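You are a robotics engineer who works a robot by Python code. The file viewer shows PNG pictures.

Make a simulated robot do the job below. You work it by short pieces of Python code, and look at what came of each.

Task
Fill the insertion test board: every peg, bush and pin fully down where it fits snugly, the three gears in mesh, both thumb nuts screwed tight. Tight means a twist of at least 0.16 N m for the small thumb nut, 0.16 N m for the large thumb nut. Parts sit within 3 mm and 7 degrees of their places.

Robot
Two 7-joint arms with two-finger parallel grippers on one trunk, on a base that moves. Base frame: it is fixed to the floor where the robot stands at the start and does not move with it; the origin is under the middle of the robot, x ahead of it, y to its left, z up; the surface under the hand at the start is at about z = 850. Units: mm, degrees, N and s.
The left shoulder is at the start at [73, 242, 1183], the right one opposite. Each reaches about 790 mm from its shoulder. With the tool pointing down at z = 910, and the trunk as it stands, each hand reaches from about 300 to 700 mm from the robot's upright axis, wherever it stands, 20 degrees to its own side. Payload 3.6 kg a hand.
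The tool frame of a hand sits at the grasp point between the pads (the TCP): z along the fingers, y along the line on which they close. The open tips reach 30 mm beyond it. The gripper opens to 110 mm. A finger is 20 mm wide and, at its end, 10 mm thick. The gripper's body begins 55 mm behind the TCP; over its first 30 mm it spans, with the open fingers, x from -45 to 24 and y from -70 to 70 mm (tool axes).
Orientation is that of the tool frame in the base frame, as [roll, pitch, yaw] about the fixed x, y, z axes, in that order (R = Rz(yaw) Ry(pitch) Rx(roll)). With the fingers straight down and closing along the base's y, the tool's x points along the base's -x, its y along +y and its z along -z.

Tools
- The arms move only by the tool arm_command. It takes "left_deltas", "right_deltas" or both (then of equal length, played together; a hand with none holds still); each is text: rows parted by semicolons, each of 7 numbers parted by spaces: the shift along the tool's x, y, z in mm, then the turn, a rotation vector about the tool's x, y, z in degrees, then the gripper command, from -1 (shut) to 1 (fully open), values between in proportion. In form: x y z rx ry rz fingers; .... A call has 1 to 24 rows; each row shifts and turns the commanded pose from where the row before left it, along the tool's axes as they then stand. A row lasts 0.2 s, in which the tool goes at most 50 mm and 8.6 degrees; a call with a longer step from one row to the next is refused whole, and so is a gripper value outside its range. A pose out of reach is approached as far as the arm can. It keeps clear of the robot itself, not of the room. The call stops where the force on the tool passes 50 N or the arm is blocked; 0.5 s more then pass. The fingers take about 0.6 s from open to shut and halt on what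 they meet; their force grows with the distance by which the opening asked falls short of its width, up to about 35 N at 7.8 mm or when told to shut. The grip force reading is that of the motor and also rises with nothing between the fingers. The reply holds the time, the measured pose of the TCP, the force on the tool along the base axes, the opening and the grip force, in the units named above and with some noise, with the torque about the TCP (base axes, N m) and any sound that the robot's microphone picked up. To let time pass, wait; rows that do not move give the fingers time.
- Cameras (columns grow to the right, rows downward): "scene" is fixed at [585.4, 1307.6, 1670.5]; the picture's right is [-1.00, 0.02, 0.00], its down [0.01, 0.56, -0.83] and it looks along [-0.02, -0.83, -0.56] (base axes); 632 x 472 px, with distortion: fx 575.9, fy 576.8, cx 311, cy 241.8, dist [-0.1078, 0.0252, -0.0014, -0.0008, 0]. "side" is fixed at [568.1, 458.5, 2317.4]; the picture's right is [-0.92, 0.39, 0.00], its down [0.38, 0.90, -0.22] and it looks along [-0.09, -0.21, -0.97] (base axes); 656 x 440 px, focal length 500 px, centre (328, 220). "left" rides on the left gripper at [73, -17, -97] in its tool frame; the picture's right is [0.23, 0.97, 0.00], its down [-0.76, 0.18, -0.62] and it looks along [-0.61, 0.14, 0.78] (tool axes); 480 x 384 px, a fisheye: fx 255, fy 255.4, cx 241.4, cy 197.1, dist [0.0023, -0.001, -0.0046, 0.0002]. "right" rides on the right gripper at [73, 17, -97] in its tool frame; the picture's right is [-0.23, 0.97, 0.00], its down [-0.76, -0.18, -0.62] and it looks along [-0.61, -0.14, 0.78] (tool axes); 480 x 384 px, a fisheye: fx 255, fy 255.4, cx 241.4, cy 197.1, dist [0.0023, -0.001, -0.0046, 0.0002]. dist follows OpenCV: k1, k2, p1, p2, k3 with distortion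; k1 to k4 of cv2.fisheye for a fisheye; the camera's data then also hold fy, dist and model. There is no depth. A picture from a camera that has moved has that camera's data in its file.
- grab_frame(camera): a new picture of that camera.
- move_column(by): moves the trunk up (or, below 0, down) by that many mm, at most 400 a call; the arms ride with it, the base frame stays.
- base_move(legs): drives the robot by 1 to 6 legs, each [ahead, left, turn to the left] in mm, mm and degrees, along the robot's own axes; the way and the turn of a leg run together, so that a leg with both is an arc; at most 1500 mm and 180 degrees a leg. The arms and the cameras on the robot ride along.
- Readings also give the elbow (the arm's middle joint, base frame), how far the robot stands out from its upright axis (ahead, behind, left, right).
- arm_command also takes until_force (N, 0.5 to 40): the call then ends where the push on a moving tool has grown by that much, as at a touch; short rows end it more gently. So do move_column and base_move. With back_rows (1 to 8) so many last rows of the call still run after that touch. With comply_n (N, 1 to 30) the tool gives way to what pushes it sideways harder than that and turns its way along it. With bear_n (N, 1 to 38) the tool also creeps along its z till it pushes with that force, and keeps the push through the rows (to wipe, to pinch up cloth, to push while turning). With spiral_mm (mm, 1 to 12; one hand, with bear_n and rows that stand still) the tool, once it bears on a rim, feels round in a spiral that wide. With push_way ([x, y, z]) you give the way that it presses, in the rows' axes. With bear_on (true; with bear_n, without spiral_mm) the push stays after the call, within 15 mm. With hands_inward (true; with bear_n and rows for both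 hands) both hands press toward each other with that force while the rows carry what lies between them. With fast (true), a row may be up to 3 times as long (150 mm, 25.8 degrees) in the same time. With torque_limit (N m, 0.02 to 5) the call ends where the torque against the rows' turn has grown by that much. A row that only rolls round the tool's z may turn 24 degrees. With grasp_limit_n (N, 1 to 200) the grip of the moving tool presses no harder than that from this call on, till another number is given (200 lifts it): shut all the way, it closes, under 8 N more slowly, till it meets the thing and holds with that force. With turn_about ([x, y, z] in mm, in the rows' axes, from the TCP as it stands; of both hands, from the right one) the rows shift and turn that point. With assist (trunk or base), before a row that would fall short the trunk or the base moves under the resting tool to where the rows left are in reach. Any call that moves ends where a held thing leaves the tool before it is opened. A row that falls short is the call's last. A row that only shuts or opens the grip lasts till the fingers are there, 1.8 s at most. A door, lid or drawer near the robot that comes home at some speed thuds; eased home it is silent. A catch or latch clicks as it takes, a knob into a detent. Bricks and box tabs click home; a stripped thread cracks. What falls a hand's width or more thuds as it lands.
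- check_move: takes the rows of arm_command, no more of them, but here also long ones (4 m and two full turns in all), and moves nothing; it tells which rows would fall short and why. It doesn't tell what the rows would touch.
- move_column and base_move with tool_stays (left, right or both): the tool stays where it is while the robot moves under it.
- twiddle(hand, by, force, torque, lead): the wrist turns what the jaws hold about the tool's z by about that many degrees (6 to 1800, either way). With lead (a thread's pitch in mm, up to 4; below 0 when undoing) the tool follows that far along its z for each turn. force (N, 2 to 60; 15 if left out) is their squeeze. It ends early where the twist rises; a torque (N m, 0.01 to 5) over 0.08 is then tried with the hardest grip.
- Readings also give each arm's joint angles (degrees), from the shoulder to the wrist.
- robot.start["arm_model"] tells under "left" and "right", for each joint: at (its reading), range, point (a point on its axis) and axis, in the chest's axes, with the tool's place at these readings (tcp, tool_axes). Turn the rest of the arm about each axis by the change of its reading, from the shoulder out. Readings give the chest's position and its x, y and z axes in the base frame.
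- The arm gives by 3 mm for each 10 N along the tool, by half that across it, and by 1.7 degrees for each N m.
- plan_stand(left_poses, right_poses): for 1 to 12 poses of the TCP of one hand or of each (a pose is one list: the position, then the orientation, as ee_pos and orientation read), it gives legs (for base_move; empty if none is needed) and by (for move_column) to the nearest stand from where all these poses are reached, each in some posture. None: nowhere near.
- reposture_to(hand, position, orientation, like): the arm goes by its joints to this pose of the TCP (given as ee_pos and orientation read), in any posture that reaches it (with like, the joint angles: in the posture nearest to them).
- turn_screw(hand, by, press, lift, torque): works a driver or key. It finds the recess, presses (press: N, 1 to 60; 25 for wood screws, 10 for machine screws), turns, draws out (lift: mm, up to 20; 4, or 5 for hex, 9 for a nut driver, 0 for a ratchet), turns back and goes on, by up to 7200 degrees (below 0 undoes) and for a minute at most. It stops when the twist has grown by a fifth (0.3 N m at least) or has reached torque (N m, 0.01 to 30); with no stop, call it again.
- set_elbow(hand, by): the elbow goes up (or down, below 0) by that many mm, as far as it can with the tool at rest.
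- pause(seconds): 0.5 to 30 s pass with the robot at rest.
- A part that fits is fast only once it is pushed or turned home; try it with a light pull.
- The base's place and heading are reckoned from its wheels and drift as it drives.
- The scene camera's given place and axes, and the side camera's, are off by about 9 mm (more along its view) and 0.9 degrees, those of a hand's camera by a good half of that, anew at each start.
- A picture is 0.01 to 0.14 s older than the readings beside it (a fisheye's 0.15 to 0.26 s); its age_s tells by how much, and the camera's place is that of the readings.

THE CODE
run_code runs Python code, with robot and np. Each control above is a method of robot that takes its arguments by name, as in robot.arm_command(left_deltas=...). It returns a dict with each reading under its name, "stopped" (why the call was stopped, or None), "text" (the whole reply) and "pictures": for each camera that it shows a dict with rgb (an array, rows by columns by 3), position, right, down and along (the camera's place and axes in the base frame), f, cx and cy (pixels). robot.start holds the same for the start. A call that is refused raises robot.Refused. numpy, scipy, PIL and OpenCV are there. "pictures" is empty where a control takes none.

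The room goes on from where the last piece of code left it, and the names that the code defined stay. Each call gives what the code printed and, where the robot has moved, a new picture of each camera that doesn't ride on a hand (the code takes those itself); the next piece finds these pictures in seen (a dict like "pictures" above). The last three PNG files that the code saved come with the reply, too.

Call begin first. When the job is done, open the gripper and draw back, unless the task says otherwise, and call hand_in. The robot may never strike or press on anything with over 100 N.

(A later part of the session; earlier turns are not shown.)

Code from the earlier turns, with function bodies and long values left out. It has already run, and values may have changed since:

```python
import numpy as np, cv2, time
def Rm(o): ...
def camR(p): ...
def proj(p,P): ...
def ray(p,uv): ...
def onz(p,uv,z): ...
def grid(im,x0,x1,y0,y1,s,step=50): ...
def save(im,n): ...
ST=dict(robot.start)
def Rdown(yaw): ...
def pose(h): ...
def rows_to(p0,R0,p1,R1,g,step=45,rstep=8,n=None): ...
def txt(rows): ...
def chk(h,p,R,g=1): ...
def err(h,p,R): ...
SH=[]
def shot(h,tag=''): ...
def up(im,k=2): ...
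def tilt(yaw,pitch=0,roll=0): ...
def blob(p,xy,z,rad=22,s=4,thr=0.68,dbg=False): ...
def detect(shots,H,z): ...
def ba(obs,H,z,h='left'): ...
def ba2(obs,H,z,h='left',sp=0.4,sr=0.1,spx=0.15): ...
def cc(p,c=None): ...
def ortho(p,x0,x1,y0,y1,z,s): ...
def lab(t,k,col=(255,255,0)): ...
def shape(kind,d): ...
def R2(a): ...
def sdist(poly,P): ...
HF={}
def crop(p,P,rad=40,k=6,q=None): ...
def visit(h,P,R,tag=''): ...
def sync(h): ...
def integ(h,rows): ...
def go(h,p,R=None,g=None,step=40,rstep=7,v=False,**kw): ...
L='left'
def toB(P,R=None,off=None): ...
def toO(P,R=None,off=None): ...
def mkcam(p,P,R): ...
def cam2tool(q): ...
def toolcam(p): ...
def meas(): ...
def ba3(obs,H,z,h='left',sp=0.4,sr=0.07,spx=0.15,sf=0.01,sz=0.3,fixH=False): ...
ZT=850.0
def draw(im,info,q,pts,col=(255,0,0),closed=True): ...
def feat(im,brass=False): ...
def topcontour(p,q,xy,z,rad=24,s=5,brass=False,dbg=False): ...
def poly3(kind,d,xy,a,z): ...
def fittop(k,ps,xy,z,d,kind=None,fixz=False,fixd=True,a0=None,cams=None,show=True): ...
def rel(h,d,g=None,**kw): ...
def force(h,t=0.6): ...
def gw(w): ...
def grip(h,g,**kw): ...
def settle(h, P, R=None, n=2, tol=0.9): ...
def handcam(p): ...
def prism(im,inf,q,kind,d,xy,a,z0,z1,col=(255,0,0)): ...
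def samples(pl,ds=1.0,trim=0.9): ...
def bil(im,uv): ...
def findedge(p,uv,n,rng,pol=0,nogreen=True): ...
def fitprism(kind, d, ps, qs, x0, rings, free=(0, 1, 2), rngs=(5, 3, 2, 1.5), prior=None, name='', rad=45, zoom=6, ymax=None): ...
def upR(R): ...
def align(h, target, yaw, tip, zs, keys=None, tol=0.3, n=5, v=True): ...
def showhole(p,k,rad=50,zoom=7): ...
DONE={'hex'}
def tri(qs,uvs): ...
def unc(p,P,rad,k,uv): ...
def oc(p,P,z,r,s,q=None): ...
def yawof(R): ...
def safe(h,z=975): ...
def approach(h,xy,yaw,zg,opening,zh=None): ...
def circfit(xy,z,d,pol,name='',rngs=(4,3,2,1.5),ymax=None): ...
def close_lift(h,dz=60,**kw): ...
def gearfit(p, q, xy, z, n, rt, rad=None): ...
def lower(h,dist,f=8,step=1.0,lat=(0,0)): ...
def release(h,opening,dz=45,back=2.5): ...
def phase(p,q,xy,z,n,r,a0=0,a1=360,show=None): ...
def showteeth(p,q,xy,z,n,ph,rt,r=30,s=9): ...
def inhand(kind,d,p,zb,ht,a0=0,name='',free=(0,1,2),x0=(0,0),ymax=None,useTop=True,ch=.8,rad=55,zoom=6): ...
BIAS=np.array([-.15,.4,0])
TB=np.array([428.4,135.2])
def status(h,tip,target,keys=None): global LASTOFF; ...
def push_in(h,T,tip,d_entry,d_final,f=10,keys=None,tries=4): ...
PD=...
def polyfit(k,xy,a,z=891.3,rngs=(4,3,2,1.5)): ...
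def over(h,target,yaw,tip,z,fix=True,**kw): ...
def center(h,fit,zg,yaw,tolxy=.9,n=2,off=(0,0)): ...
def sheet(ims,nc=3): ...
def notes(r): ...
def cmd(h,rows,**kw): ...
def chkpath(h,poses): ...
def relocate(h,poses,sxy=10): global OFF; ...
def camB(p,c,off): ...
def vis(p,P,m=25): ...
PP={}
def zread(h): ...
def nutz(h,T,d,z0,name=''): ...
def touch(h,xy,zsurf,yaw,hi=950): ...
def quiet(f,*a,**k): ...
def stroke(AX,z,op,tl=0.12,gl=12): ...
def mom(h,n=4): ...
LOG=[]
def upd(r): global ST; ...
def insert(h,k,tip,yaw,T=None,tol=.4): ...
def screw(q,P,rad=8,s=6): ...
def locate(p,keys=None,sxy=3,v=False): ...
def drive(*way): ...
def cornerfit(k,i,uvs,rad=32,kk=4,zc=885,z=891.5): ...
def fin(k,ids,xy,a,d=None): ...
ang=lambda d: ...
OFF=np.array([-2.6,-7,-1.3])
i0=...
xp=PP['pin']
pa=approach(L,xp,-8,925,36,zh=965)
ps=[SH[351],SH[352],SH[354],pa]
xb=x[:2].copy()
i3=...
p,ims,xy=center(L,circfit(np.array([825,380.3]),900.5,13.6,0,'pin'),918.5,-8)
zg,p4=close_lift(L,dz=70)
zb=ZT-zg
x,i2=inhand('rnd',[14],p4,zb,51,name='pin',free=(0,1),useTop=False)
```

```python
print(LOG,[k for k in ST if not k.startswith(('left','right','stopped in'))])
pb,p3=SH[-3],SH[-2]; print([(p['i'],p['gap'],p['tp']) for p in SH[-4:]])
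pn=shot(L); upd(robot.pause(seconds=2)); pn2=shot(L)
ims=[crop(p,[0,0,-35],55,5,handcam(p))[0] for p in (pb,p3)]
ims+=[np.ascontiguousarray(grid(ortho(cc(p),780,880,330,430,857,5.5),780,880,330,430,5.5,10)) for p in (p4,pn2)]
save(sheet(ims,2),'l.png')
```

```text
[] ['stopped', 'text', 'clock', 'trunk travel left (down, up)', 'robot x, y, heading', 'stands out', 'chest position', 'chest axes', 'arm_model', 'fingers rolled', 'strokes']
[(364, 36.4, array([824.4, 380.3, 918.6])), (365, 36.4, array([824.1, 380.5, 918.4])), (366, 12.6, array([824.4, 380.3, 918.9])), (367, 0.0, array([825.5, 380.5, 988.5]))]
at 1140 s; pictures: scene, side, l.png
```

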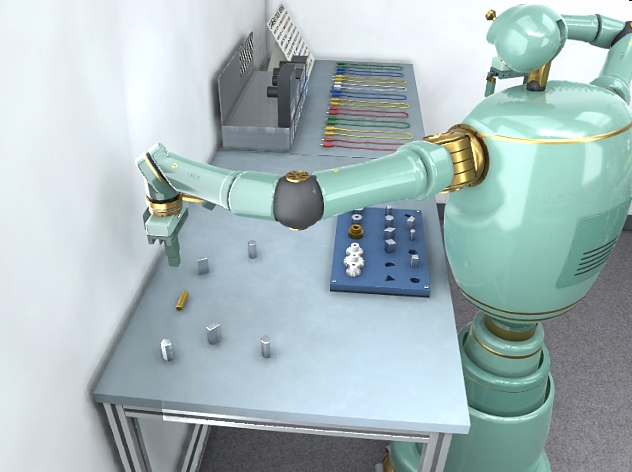

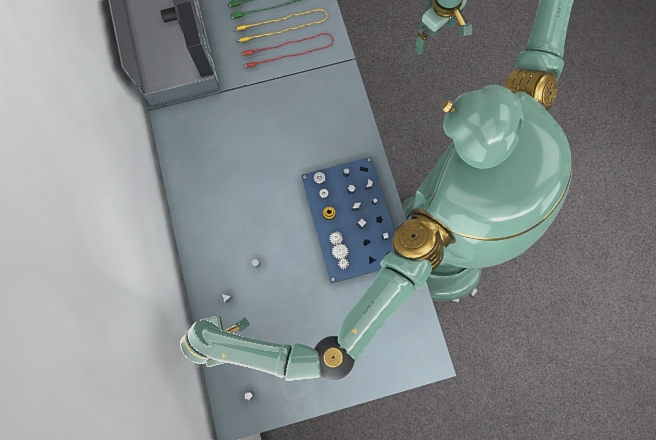

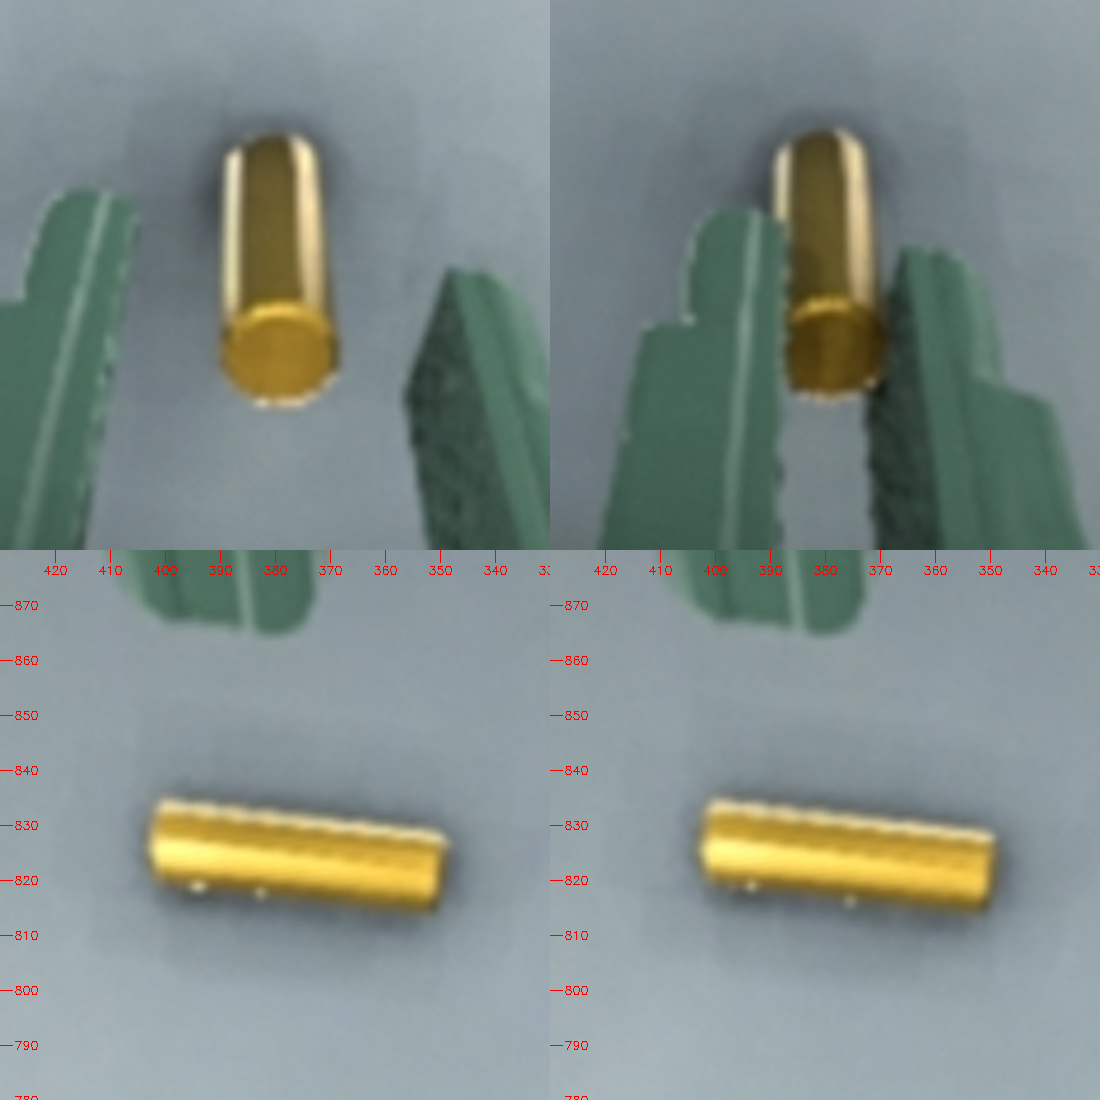

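```python
go(L,[815,376,950],tilt(-8),g=gw(80)); sync(L)
a=[visit(L,P,R) for P,R in [([812,376,905],tilt(-8)),([812,365,915],tilt(-45)),([812,390,915],tilt(30))]]
a=[p for p in a if p]
save(sheet([crop(p,[824.5,376,857],62,5)[0] for p in a]+[np.ascontiguousarray(grid(ortho(cc(p),793,855,345,407,857,10),793,855,345,407,10,10)) for p in a],3),'l.png')
```

```text
at 1148 s; pictures: scene, side, l.png
```

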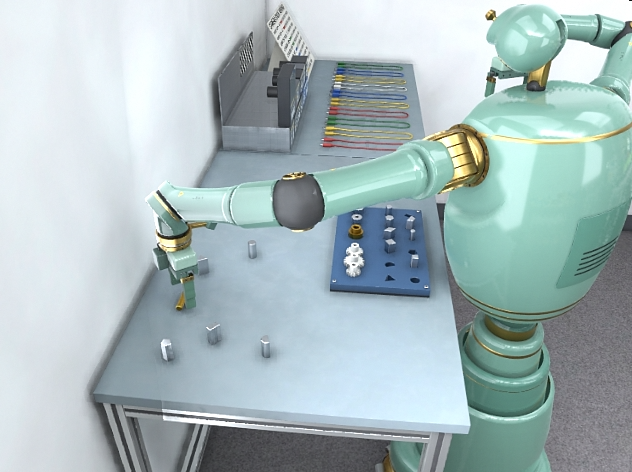

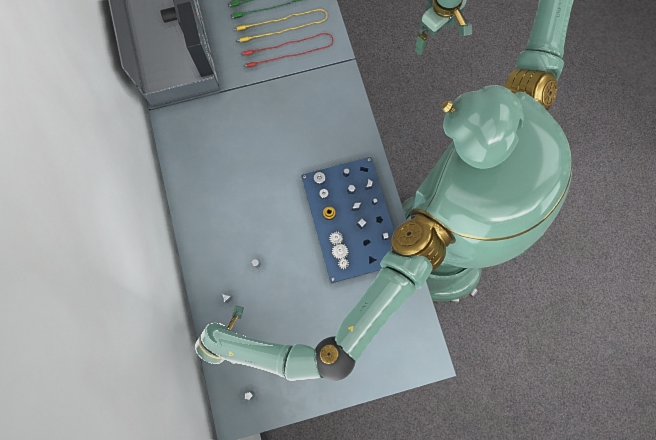

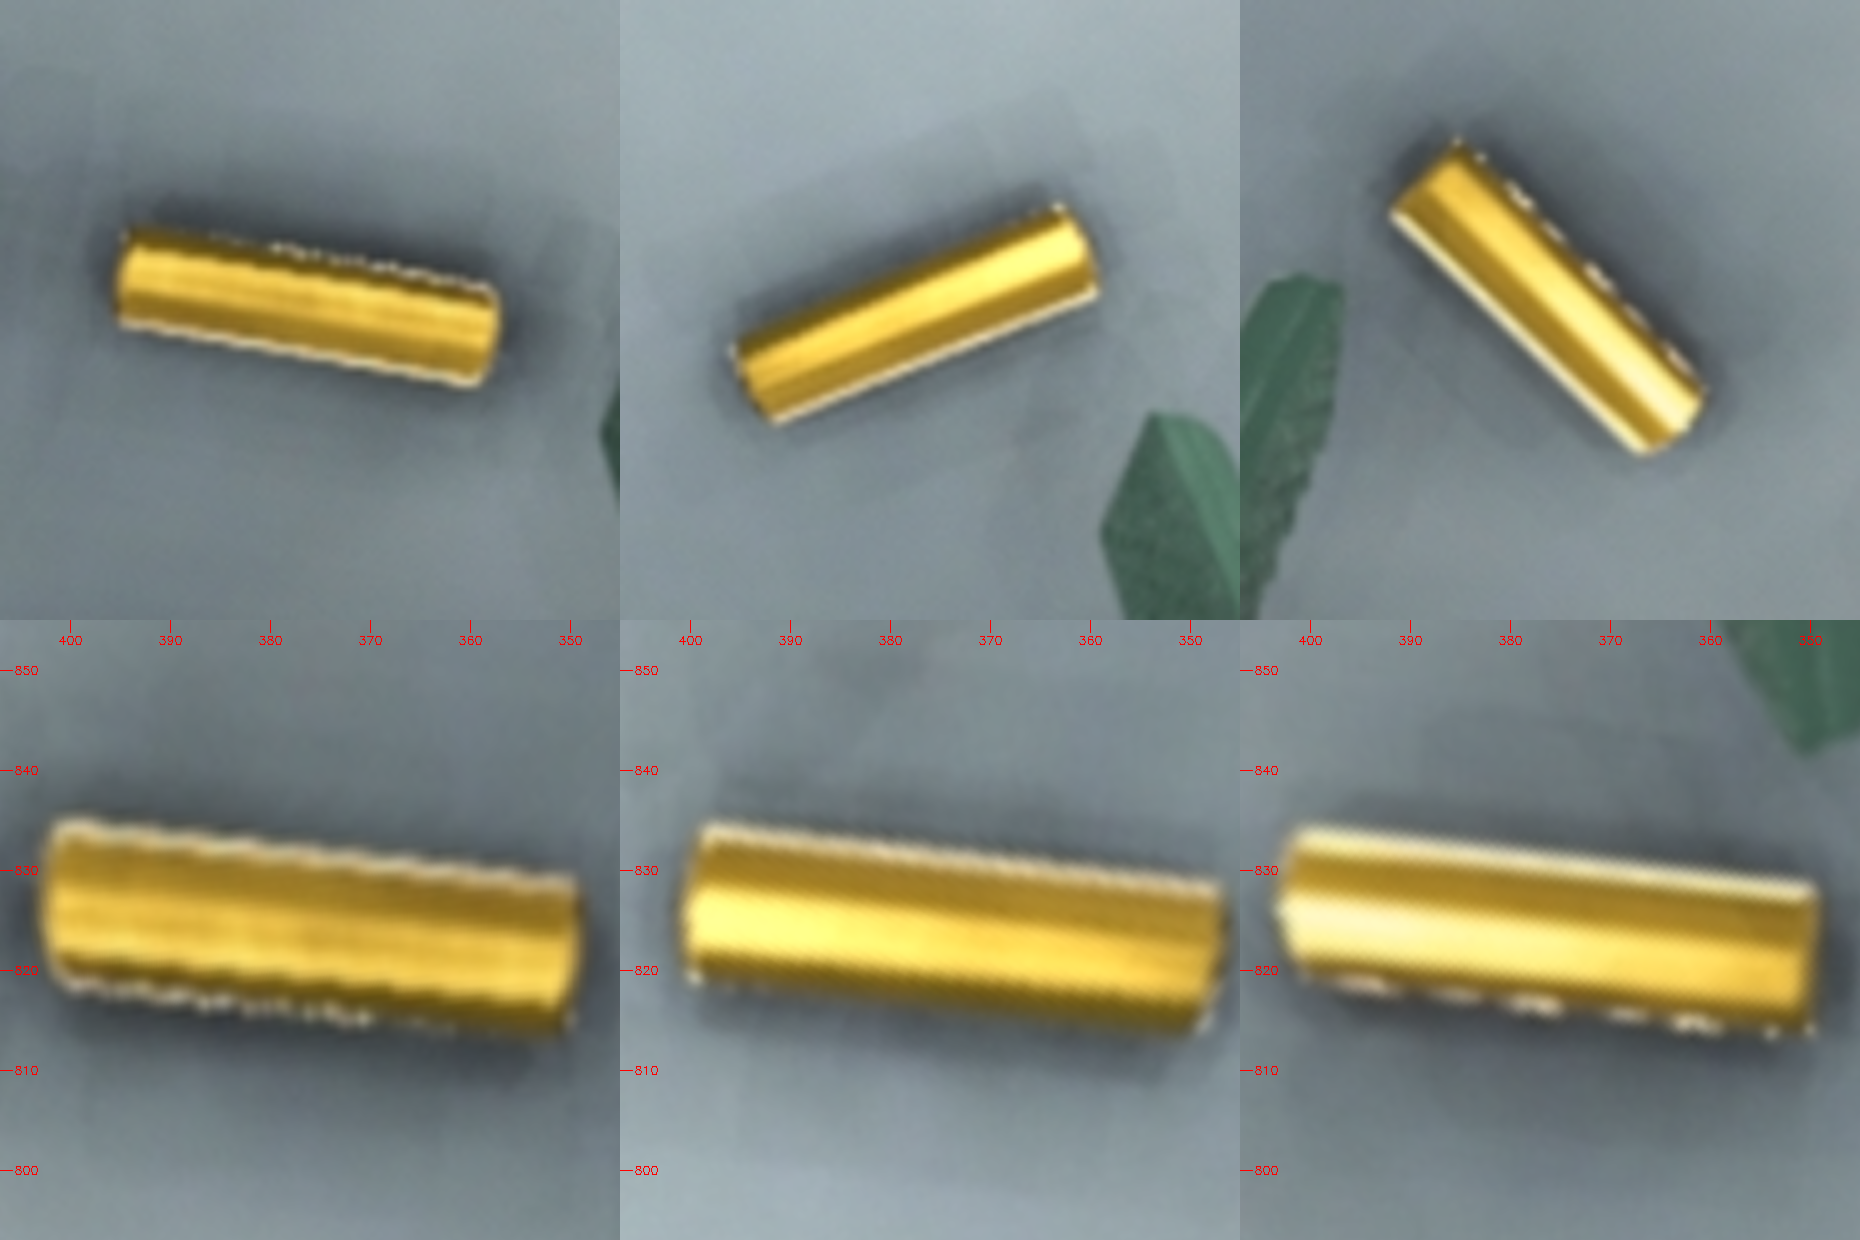

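```python
PIN=np.array([824.3,375.3,83.4])
def close_lift(h,dz=60,**kw):
    pb=shot(h); r=grip(h,-1,**kw); F=force(h); p3=shot(h); zg=np.mean([cam2tool(cc(p))[0][2] for p in (pb,p3)]); g0=ST[h+'_finger_gap']
    print('gap',g0,'grip',ST[h+'_finger_force'],'F',F,'zg',zg.round(2))
    rel(h,[0,0,4],step=2); force(h); assert abs(ST[h+'_finger_gap']-g0)<1,('lost',ST[h+'_finger_gap'])
    rel(h,[0,0,dz-4],step=12); p4=shot(h); print('gap',ST[h+'_finger_gap']); assert abs(ST[h+'_finger_gap']-g0)<1
    return zg,p4
safe(L,975); xq=PP['rect']; yaw=xq[2]
pa=approach(L,xq,yaw,901,34)
p,ims,xy=center(L,polyfit('rect',xq,xq[2]),901,yaw); print(ST['left_joint angles'])
save(ims[0],'l.png')
```

```text
rect fit [739.65 491.49  45.05   0.     0.21] n 70 mad 0.22
 centre [  0.31  -0.16 -43.08]
rect fit [740.14 493.01  44.03   0.     0.02] n 70 mad 0.23
 centre [-0.47  0.99 -2.36]
rect fit [739.14 492.81  43.24   0.    -0.11] n 69 mad 0.25
 centre [ 0.34 -0.96  0.72]
[69.1, 114.6, -93.4, 89.7, 123.3, -70.5, 93.1]
at 1157 s; pictures: scene, side, l.png
```

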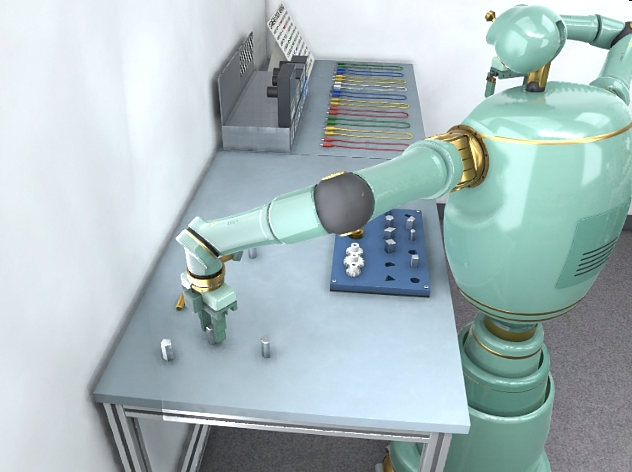

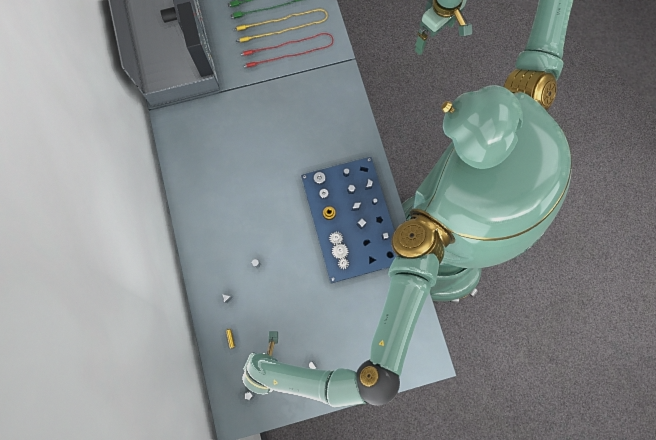

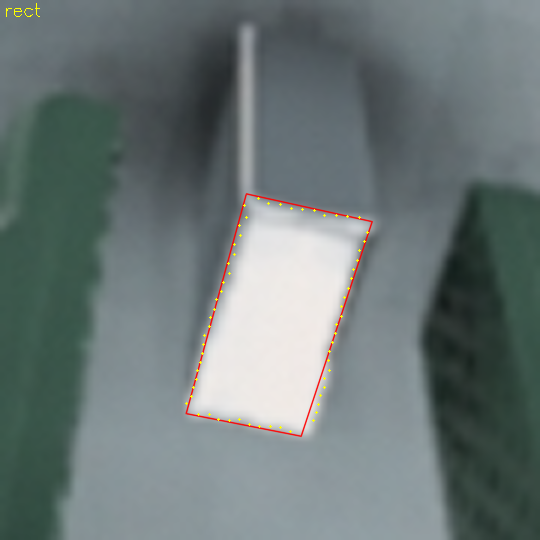

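```python
zg,p4=close_lift(L,dz=80); zb=ZT-zg
x,ims=inhand('rect',[24,11.6],p4,zb,42,a0=0,name='rect',free=(0,1),useTop=False); save(ims[0],'r.png')
tip=np.array([x[0],-.2,zb])+BIAS; yaw=HF['rect'][2]; P=toO([*HF['rect'][:2],0])
way=[([640,280,985],tilt(-10)),([480,90,985],tilt(-35)),([P[0],P[1],976],tilt(yaw)),([P[0],P[1],905],tilt(yaw))]
print(chkpath(L,way))
```

```text
gap 10.8 grip 34.7 F [-0.22 -0.3  -0.15] zg 900.1
gap 10.8
rect fit [-0.14  1.97  0.    0.    0.  ] n 30 mad 0.26
every row is in reach
at 1163 s; pictures: scene, side, r.png
```

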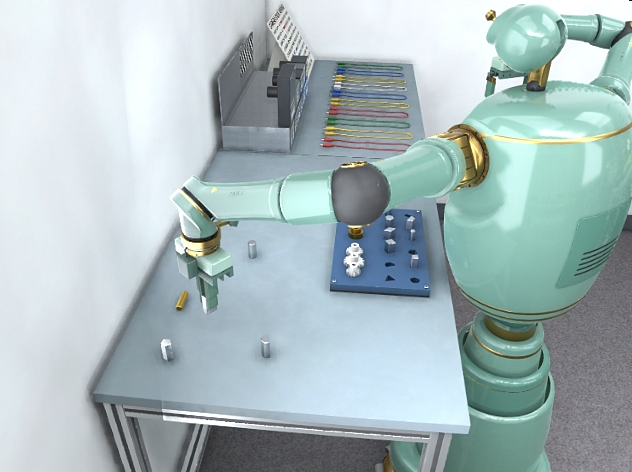

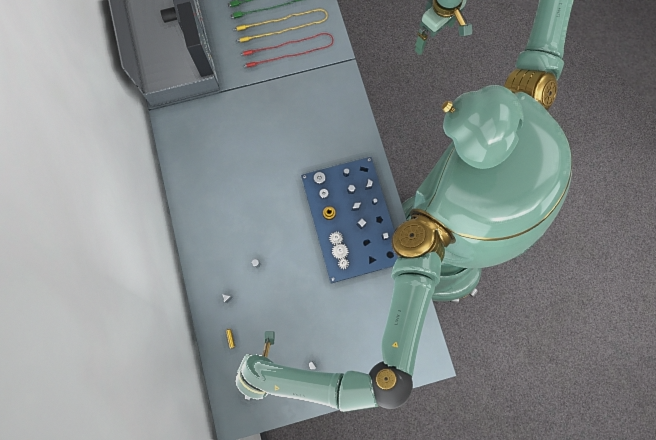

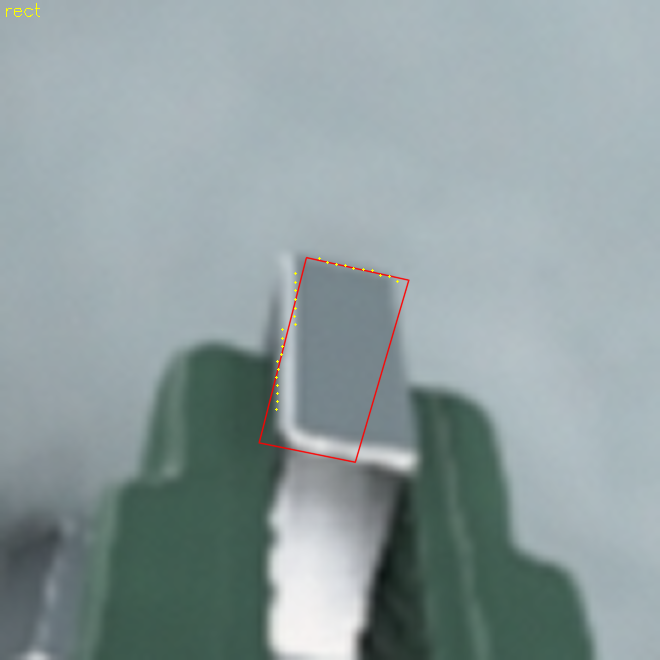

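```python
for P_,R_ in way[:2]: go(L,P_,R_)
ok,im=insert(L,'rect',tip,yaw,T=HF['rect'][:2]+[0,-.1]); save(im,'l.png'); save(up(SH[-1]['rgb']),'r.png')
```

```text
align 2 [ 0.65 -0.76 -9.06] [-0.27  0.06 -0.21]
 align 2 [-0.07  0.38  0.21] [-0.27 -0.05 -0.26]
depth -2.4 off [ 0.03 -0.37] F [ 0.09  0.   -0.32] M [0.05, 0.01, 0.01] gap 10.8 n 2
depth 6.0 off [ 0.42 -0.67] F [ 0.7   1.3  -0.02] M [0.06, 0.0, -0.05] gap 10.8 n 2
STOPPED: stopped in row 16 (left hand): the force on the tool changed by as much as 
depth 16.0 off [ 0.21 -0.58] F [2.27 1.58 1.52] M [0.04, -0.08, -0.06] gap 10.8 n 2
inserted True
at 1182 s; pictures: scene, side, l.png, r.png
```

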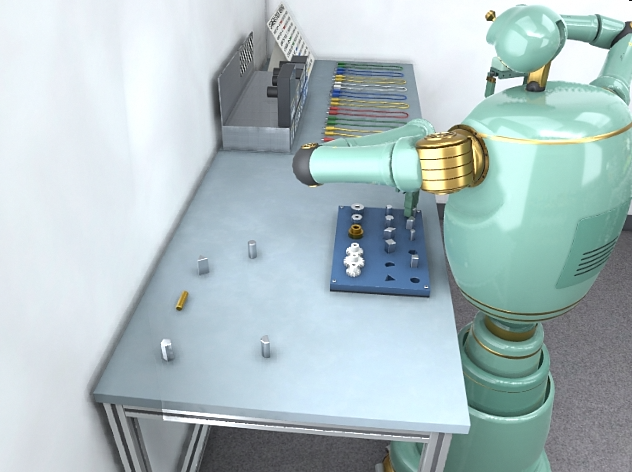

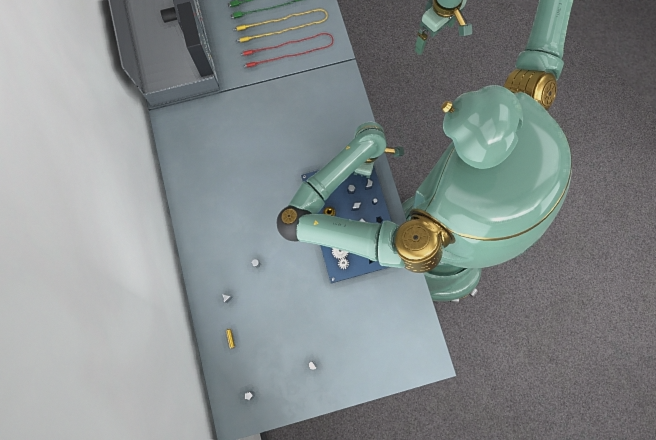

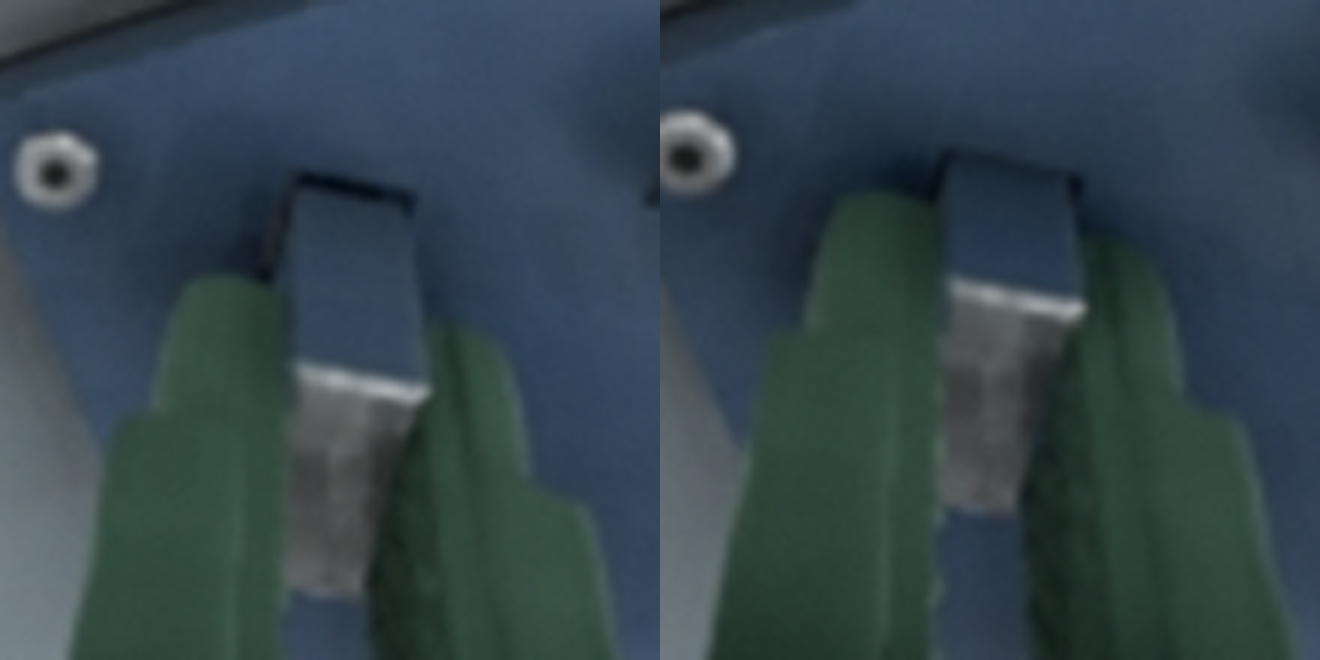

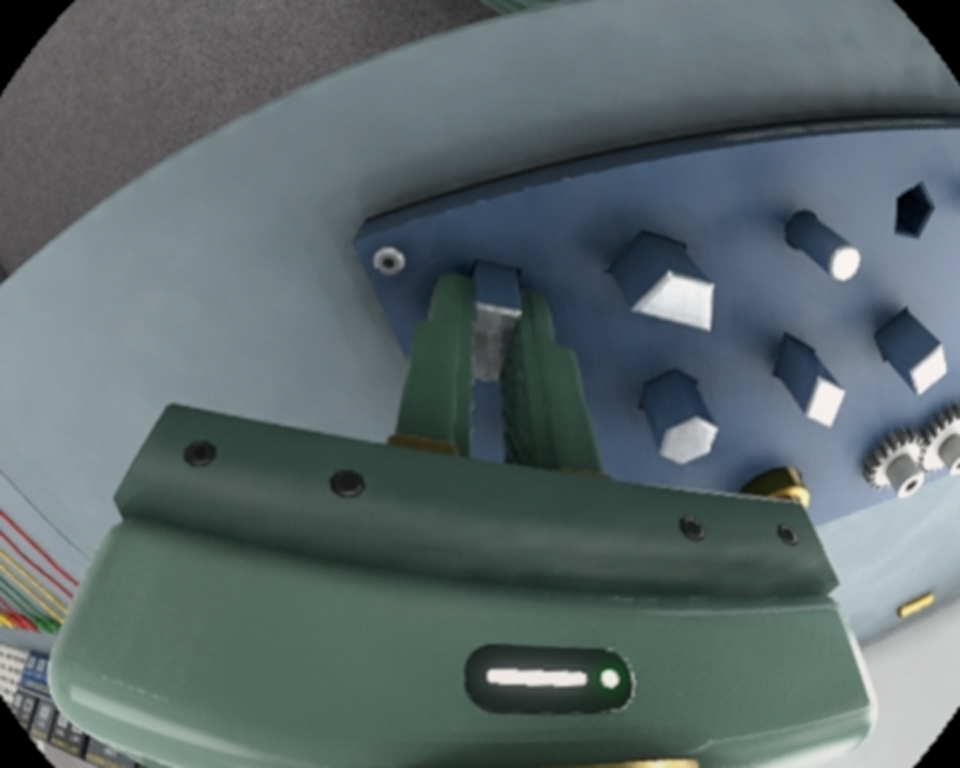

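```python
release(L,22,dz=55,back=0); DONE.add('rect'); safe(L,980); sync(L)
go(L,[480,90,985],tilt(-35)); go(L,[660,300,985],tilt(-10)); go(L,[780,500,975],tilt(-3),g=gw(42)); sync(L)
xq=PP['pent']; yaw=xq[2]+216-270
tgt=xq[:2]-R2(yaw)@np.array([0,-1.07])
pa=approach(L,tgt,yaw,901,42)
xs,i0=fitprism('pent',PD['pent'],[SH[351],SH[353],pa],[cc(SH[351]),cc(SH[353]),cc(pa)],[*xq[:3],0,0],[(891.3,'all',0)],free=(0,1,2,4),name='pent')
p,ims,xy=center(L,polyfit('pent',xs,xs[2]),901,yaw,off=(0,-1.07))
save(sheet(i0[-1:]+ims,2),'l.png')
```

```text
pent fit [822.77 538.03  51.81   0.     0.18] n 183 mad 0.24
pent fit [823.31 538.25  52.4    0.     0.04] n 64 mad 0.17
 centre [  0.86   0.23 -44.84]
pent fit [824.76 537.63  52.03   0.     0.14] n 58 mad 0.16
 centre [-0.53 -0.11 -2.03]
pent fit [822.85 538.09  52.08   0.     0.01] n 59 mad 0.22
 centre [-1.51  0.4   1.39]
at 1199 s; pictures: scene, side, l.png
```

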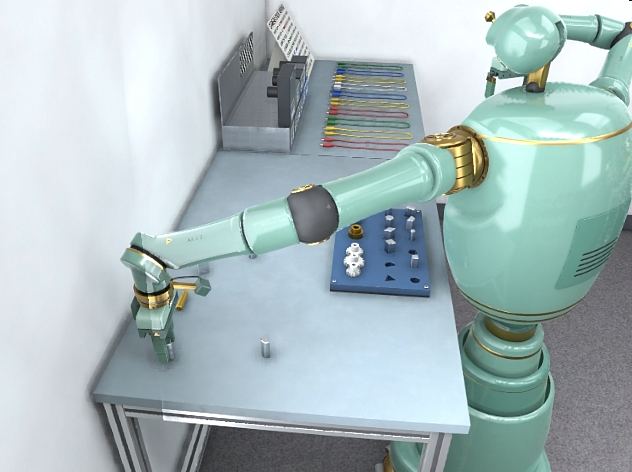

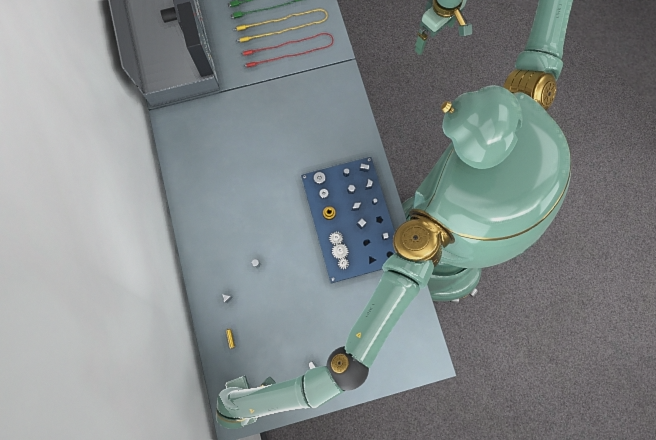

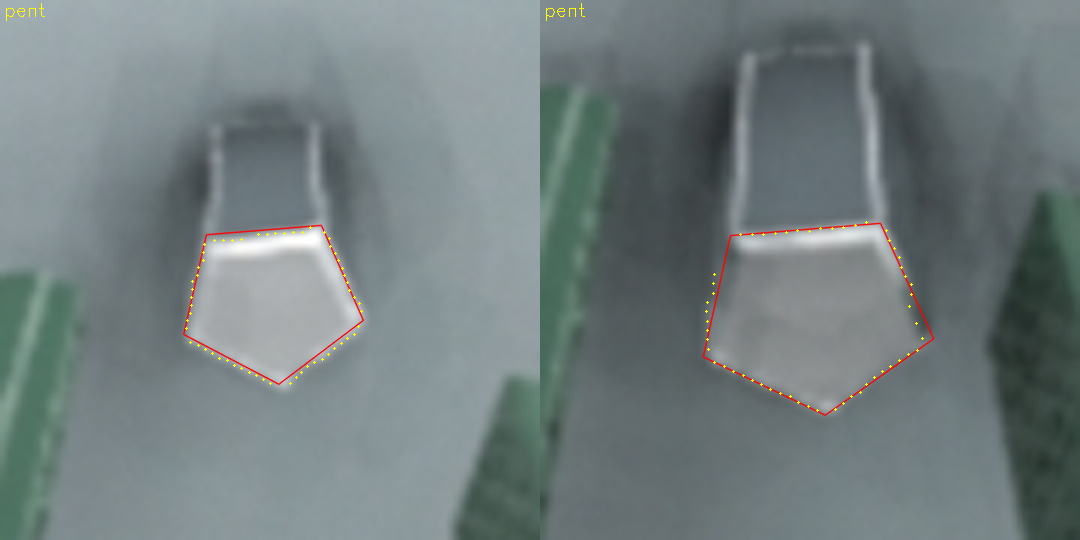

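```python
rel(L,[-.8,.2,.8]); zg,p4=close_lift(L,dz=75); zb=ZT-zg
go(L,[700,400,985],tilt(-20)); p5=shot(L)
ims=[]
for p in (p4,p5):
    qh=handcam(p)
    x,i1=fitprism('pent',[11.15],[p],[qh],[0,-1,-90,0,0],[(zb+.8,'near',0)],free=(0,1),name='bot',rad=55,zoom=6,prior=[10,1,30,1,.3],rngs=(3,2,1.5)); ims+=i1
    x2,i1=fitprism('pent',[11.15],[p],[qh],[0,-1,-90,0,0],[(zb+41.2,'all',0)],free=(0,1,2),name='top',rad=55,zoom=6,prior=[10,1,30,1,.3],rngs=(3,2,1.5),ymax=8); ims+=i1
save(sheet(ims,2),'l.png')
```

```text
gap 18.8 grip 34.7 F [-0.05 -0.51  0.82] zg 901.25
gap 18.8
bot fit [  1.44  -2.54 -90.     0.     0.  ] n 25 mad 0.29
top fit [  0.16  -0.79 -89.17   0.     0.  ] n 36 mad 0.24
bot fit [  0.36  -1.13 -90.     0.     0.  ] n 26 mad 0.12
top fit [  0.64  -1.29 -87.43   0.     0.  ] n 40 mad 0.21
at 1207 s; pictures: scene, side, l.png
```

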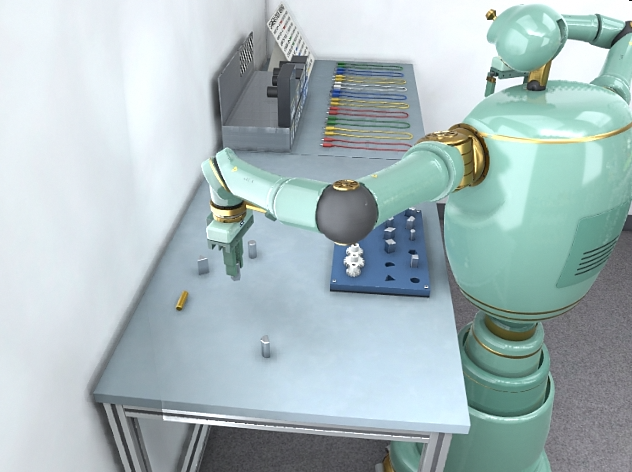

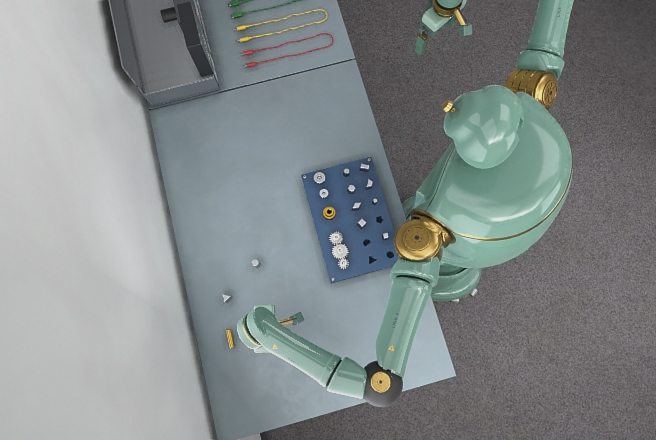

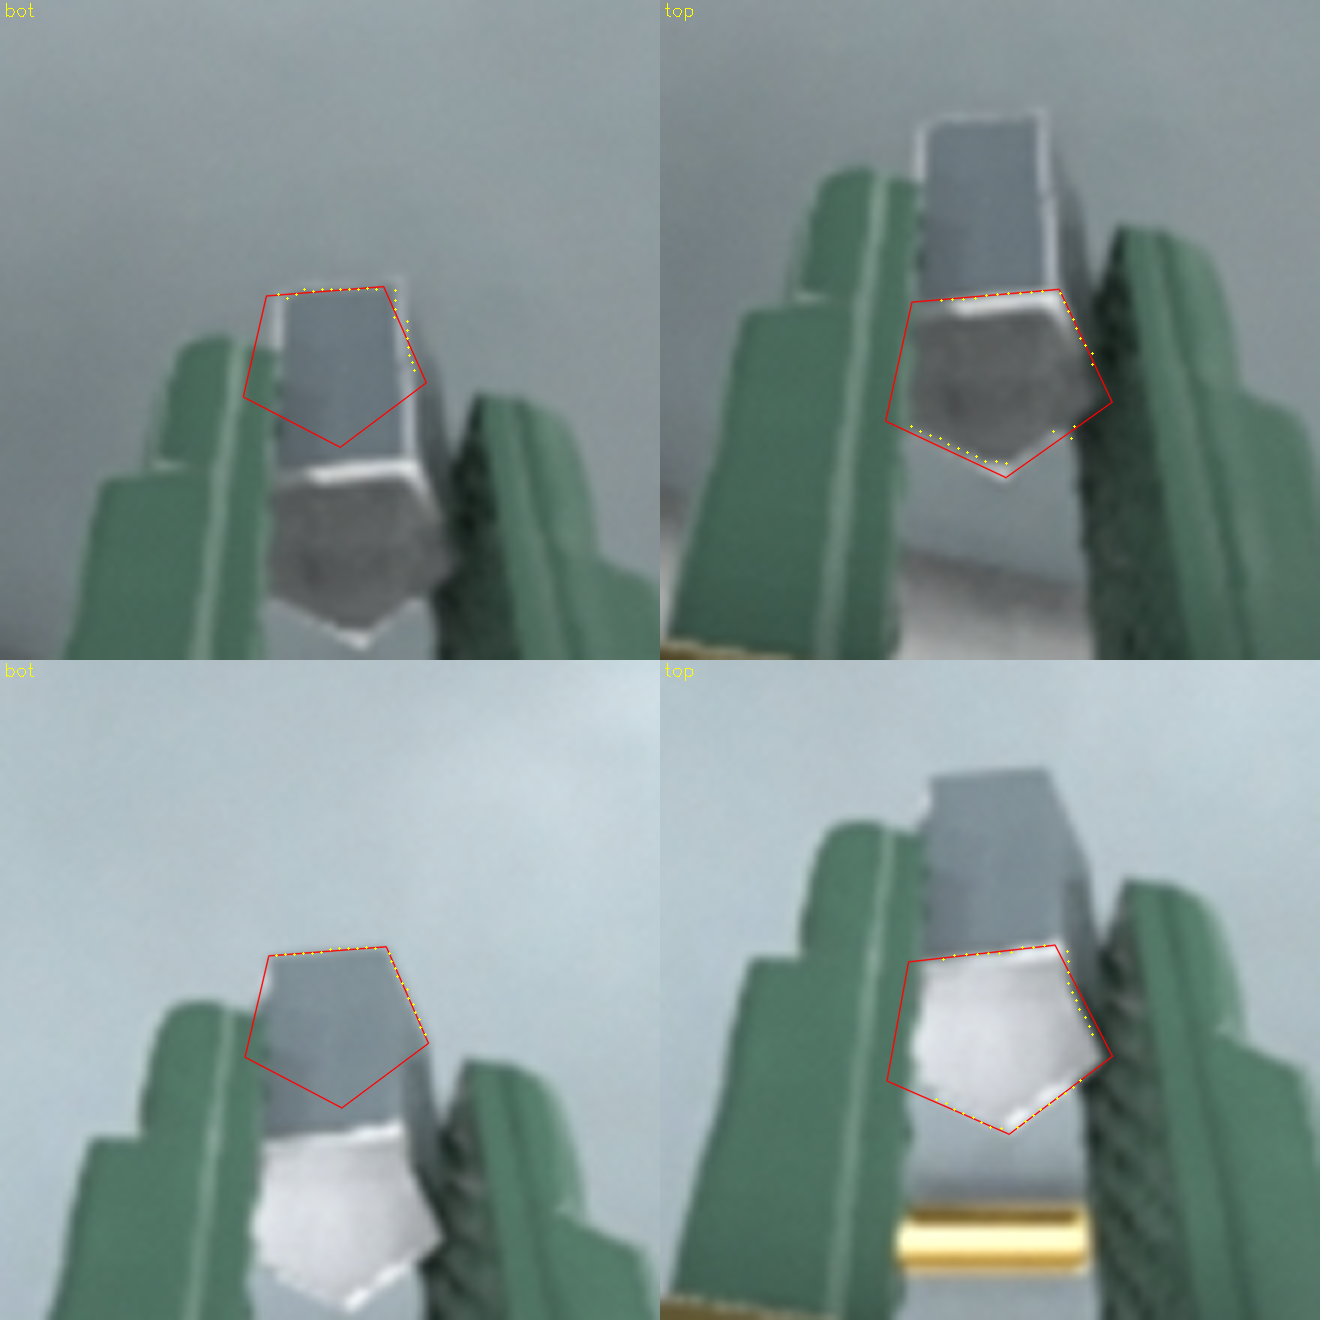

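```python
tip=np.array([.36,-1.13,zb])+BIAS
go(L,[570,130,1000],tilt(-30))
HD=ST['robot x, y, heading'][2]
drive((-80,430,HD))
for yaw in (-5.52,-77.52):
    P=toO([*HF['pent'][:2],0]); print(yaw,chkpath(L,[([P[0],P[1],985],tilt(yaw)),([P[0],P[1],905],tilt(yaw))])[:200])
relocate(L,[([380,260,1000],tilt(-30)),([360,240,990],tilt(-10))]); print(ST['left_joint angles'])
```

```text
base [-79.2, 435.8, -58.2] None []
-5.52 every row is in reach
-77.52 every row is in reach
locate ['half', 'pent', 'tri', 'c_nr', 'c_fl'] corr [-2.43  0.38  0.73 -0.06 -0.06 -0.04] res 0.09
locate ['half', 'rndL', 'pent', 'tri', 'c_nl', 'c_fr'] corr [-1.64 -0.85 -0.51  0.11  0.04  0.02] res 0.06
OFF [-3.56 -9.14 -1.36] dz [ 0.84 -0.55]
[84.1, 63.5, -73.4, 126.2, 127.2, -119.0, 149.9]
at 1215 s; pictures: scene, side
```

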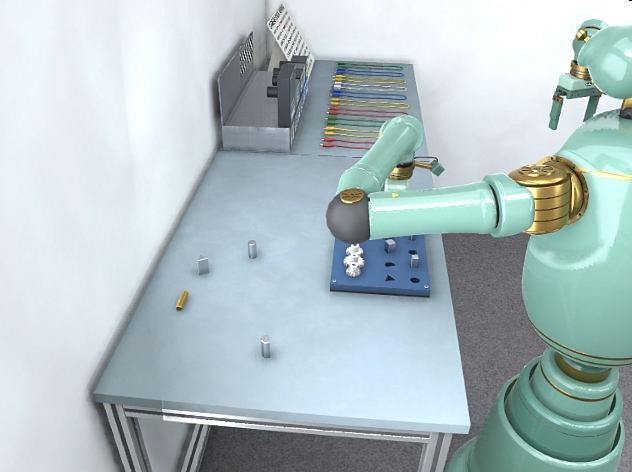

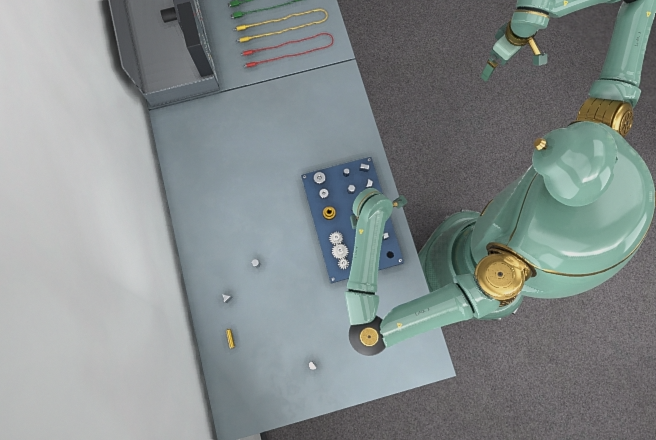

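```python
ok,im=insert(L,'pent',tip,HF['pent'][2]+90); save(im,'l.png'); print(ST['left_joint angles'])
```

```text
align 4 [  0.05  -0.35 -10.87] [ 0.04 -0.01  0.19]
 align 3 [ 0.86 -1.44  0.88] [0.02 0.02 0.18]
 align 3 [-0.1   0.59  1.8 ] [-0.04  0.05  0.15]
 align 4 [-0.1   0.14 -0.24] [0.09 0.06 0.2 ]
depth -2.7 off [-0.02 -0.21] F [-0.36  0.15 -0.5 ] M [-0.01, -0.02, 0.01] gap 18.8 n 4
depth 6.6 off [0.52 0.36] F [-0.24 -0.28 -0.97] M [-0.02, 0.04, -0.01] gap 18.8 n 3
STOPPED: stopped in row 15 (left hand): the force on the tool changed by as much as 
depth 16.1 off [0.47 0.11] F [-0.26 -0.02  1.23] M [-0.09, 0.0, 0.01] gap 18.8 n 2
inserted True
[74.0, 53.2, -79.0, 126.6, 109.2, -111.5, 162.0]
at 1230 s; pictures: scene, side, l.png
```

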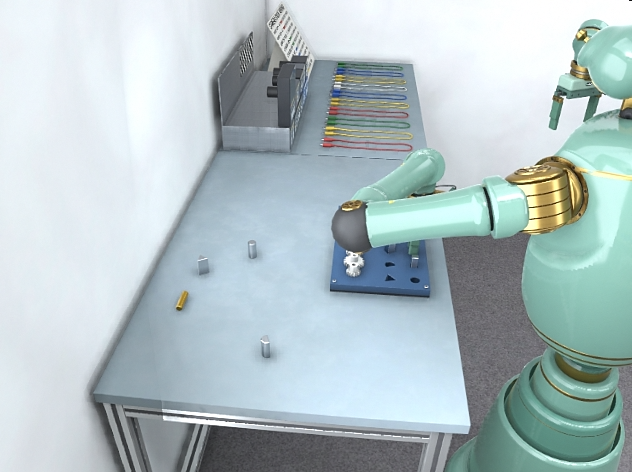

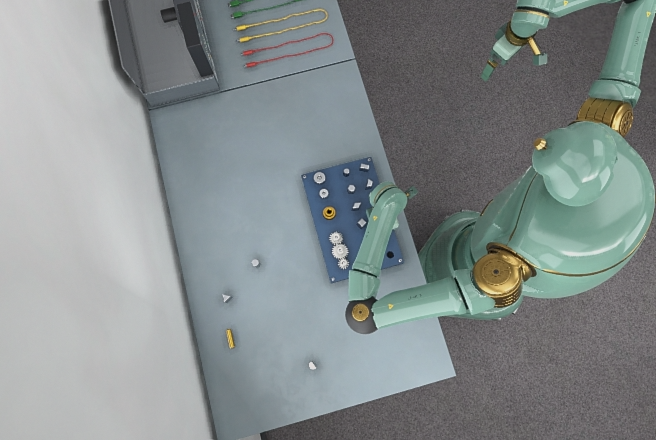

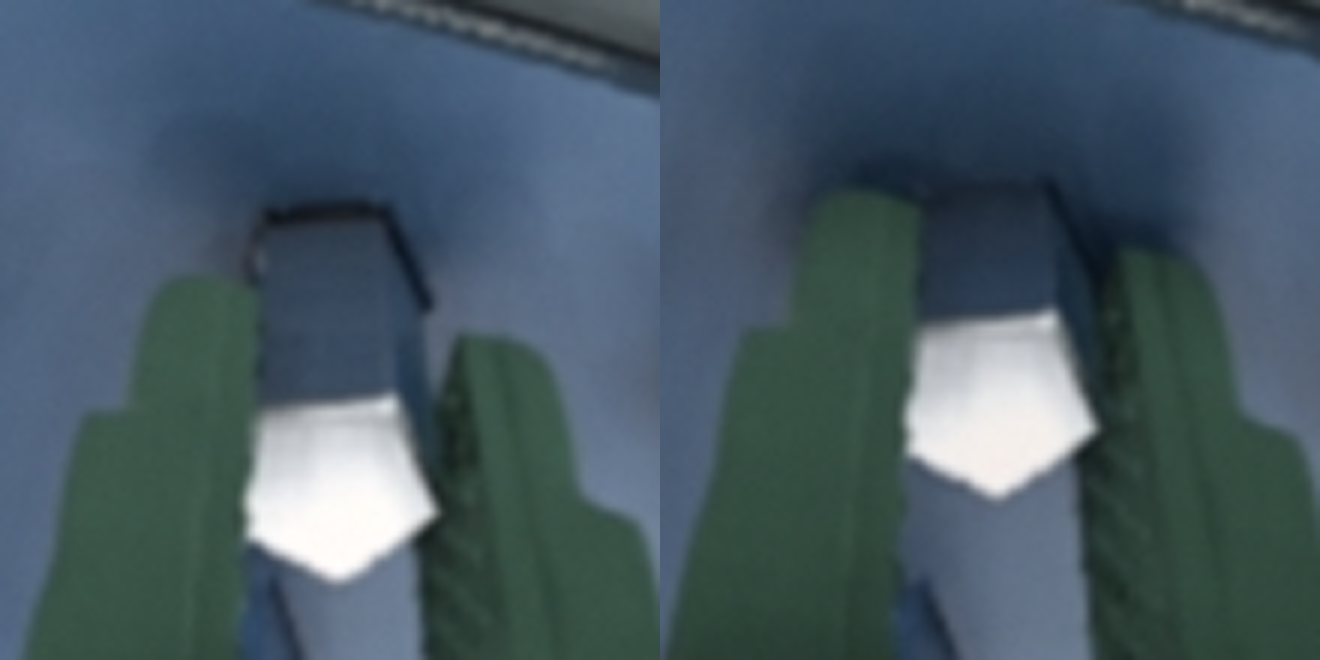

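```python
release(L,30,dz=55,back=0); DONE.add('pent'); safe(L,980); sync(L)
OFF_F=np.array([-1.52,-8.93,-1.35])
PB={k:np.r_[toB([*PP[k][:2],0],off=OFF_F)[:2],PP[k][2]+OFF_F[2]] for k in('half','tri','rndL')}
PB['pin']=np.r_[toB([*PIN[:2],0],off=OFF_F)[:2],PIN[2]+OFF_F[2]]
def here(k): return np.r_[toO([*PB[k][:2],0])[:2],PB[k][2]-OFF[2]]
xq=here('half'); yaw=xq[2]+90; tgt=xq[:2]-R2(yaw)@np.array([0,-3.4]); print(xq,yaw)
go(L,[520,380,980],tilt(-60),g=gw(40))
pa=approach(L,tgt,yaw,901,40)
xs,i0=fitprism('half',PD['half'],[pa],[cc(pa)],[*xq[:3],0,-.3],[(891.3,'all',0)],free=(0,1,2,4),name='half',prior=[10,10,3,1,.3])
p,ims,xy=center(L,polyfit('half',xs,xq[2]),901,yaw,off=(0,-3.4))
save(sheet(i0[-1:]+ims,2),'l.png')
```

```text
[ 635.16376206  528.93198511 -165.78730668] -75.78730668420462
go err (array([ 3.06, -4.43, -0.4 ]), array([-0.14, -0.24, -0.29]))
half fit [ 631.96  529.39 -163.19    0.     -0.47] n 52 mad 0.2
half fit [ 631.87  529.49 -162.29    0.     -0.48] n 52 mad 0.17
 centre [ -2.22   2.43 -44.95]
half fit [ 632.41  529.4  -165.79    0.     -0.74] n 44 mad 0.2
 centre [-0.99  0.13  1.09]
half fit [ 633.1   529.04 -163.96    0.     -0.74] n 44 mad 0.12
 centre [-0.31  0.48  0.72]
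at 1244 s; pictures: scene, side, l.png
```

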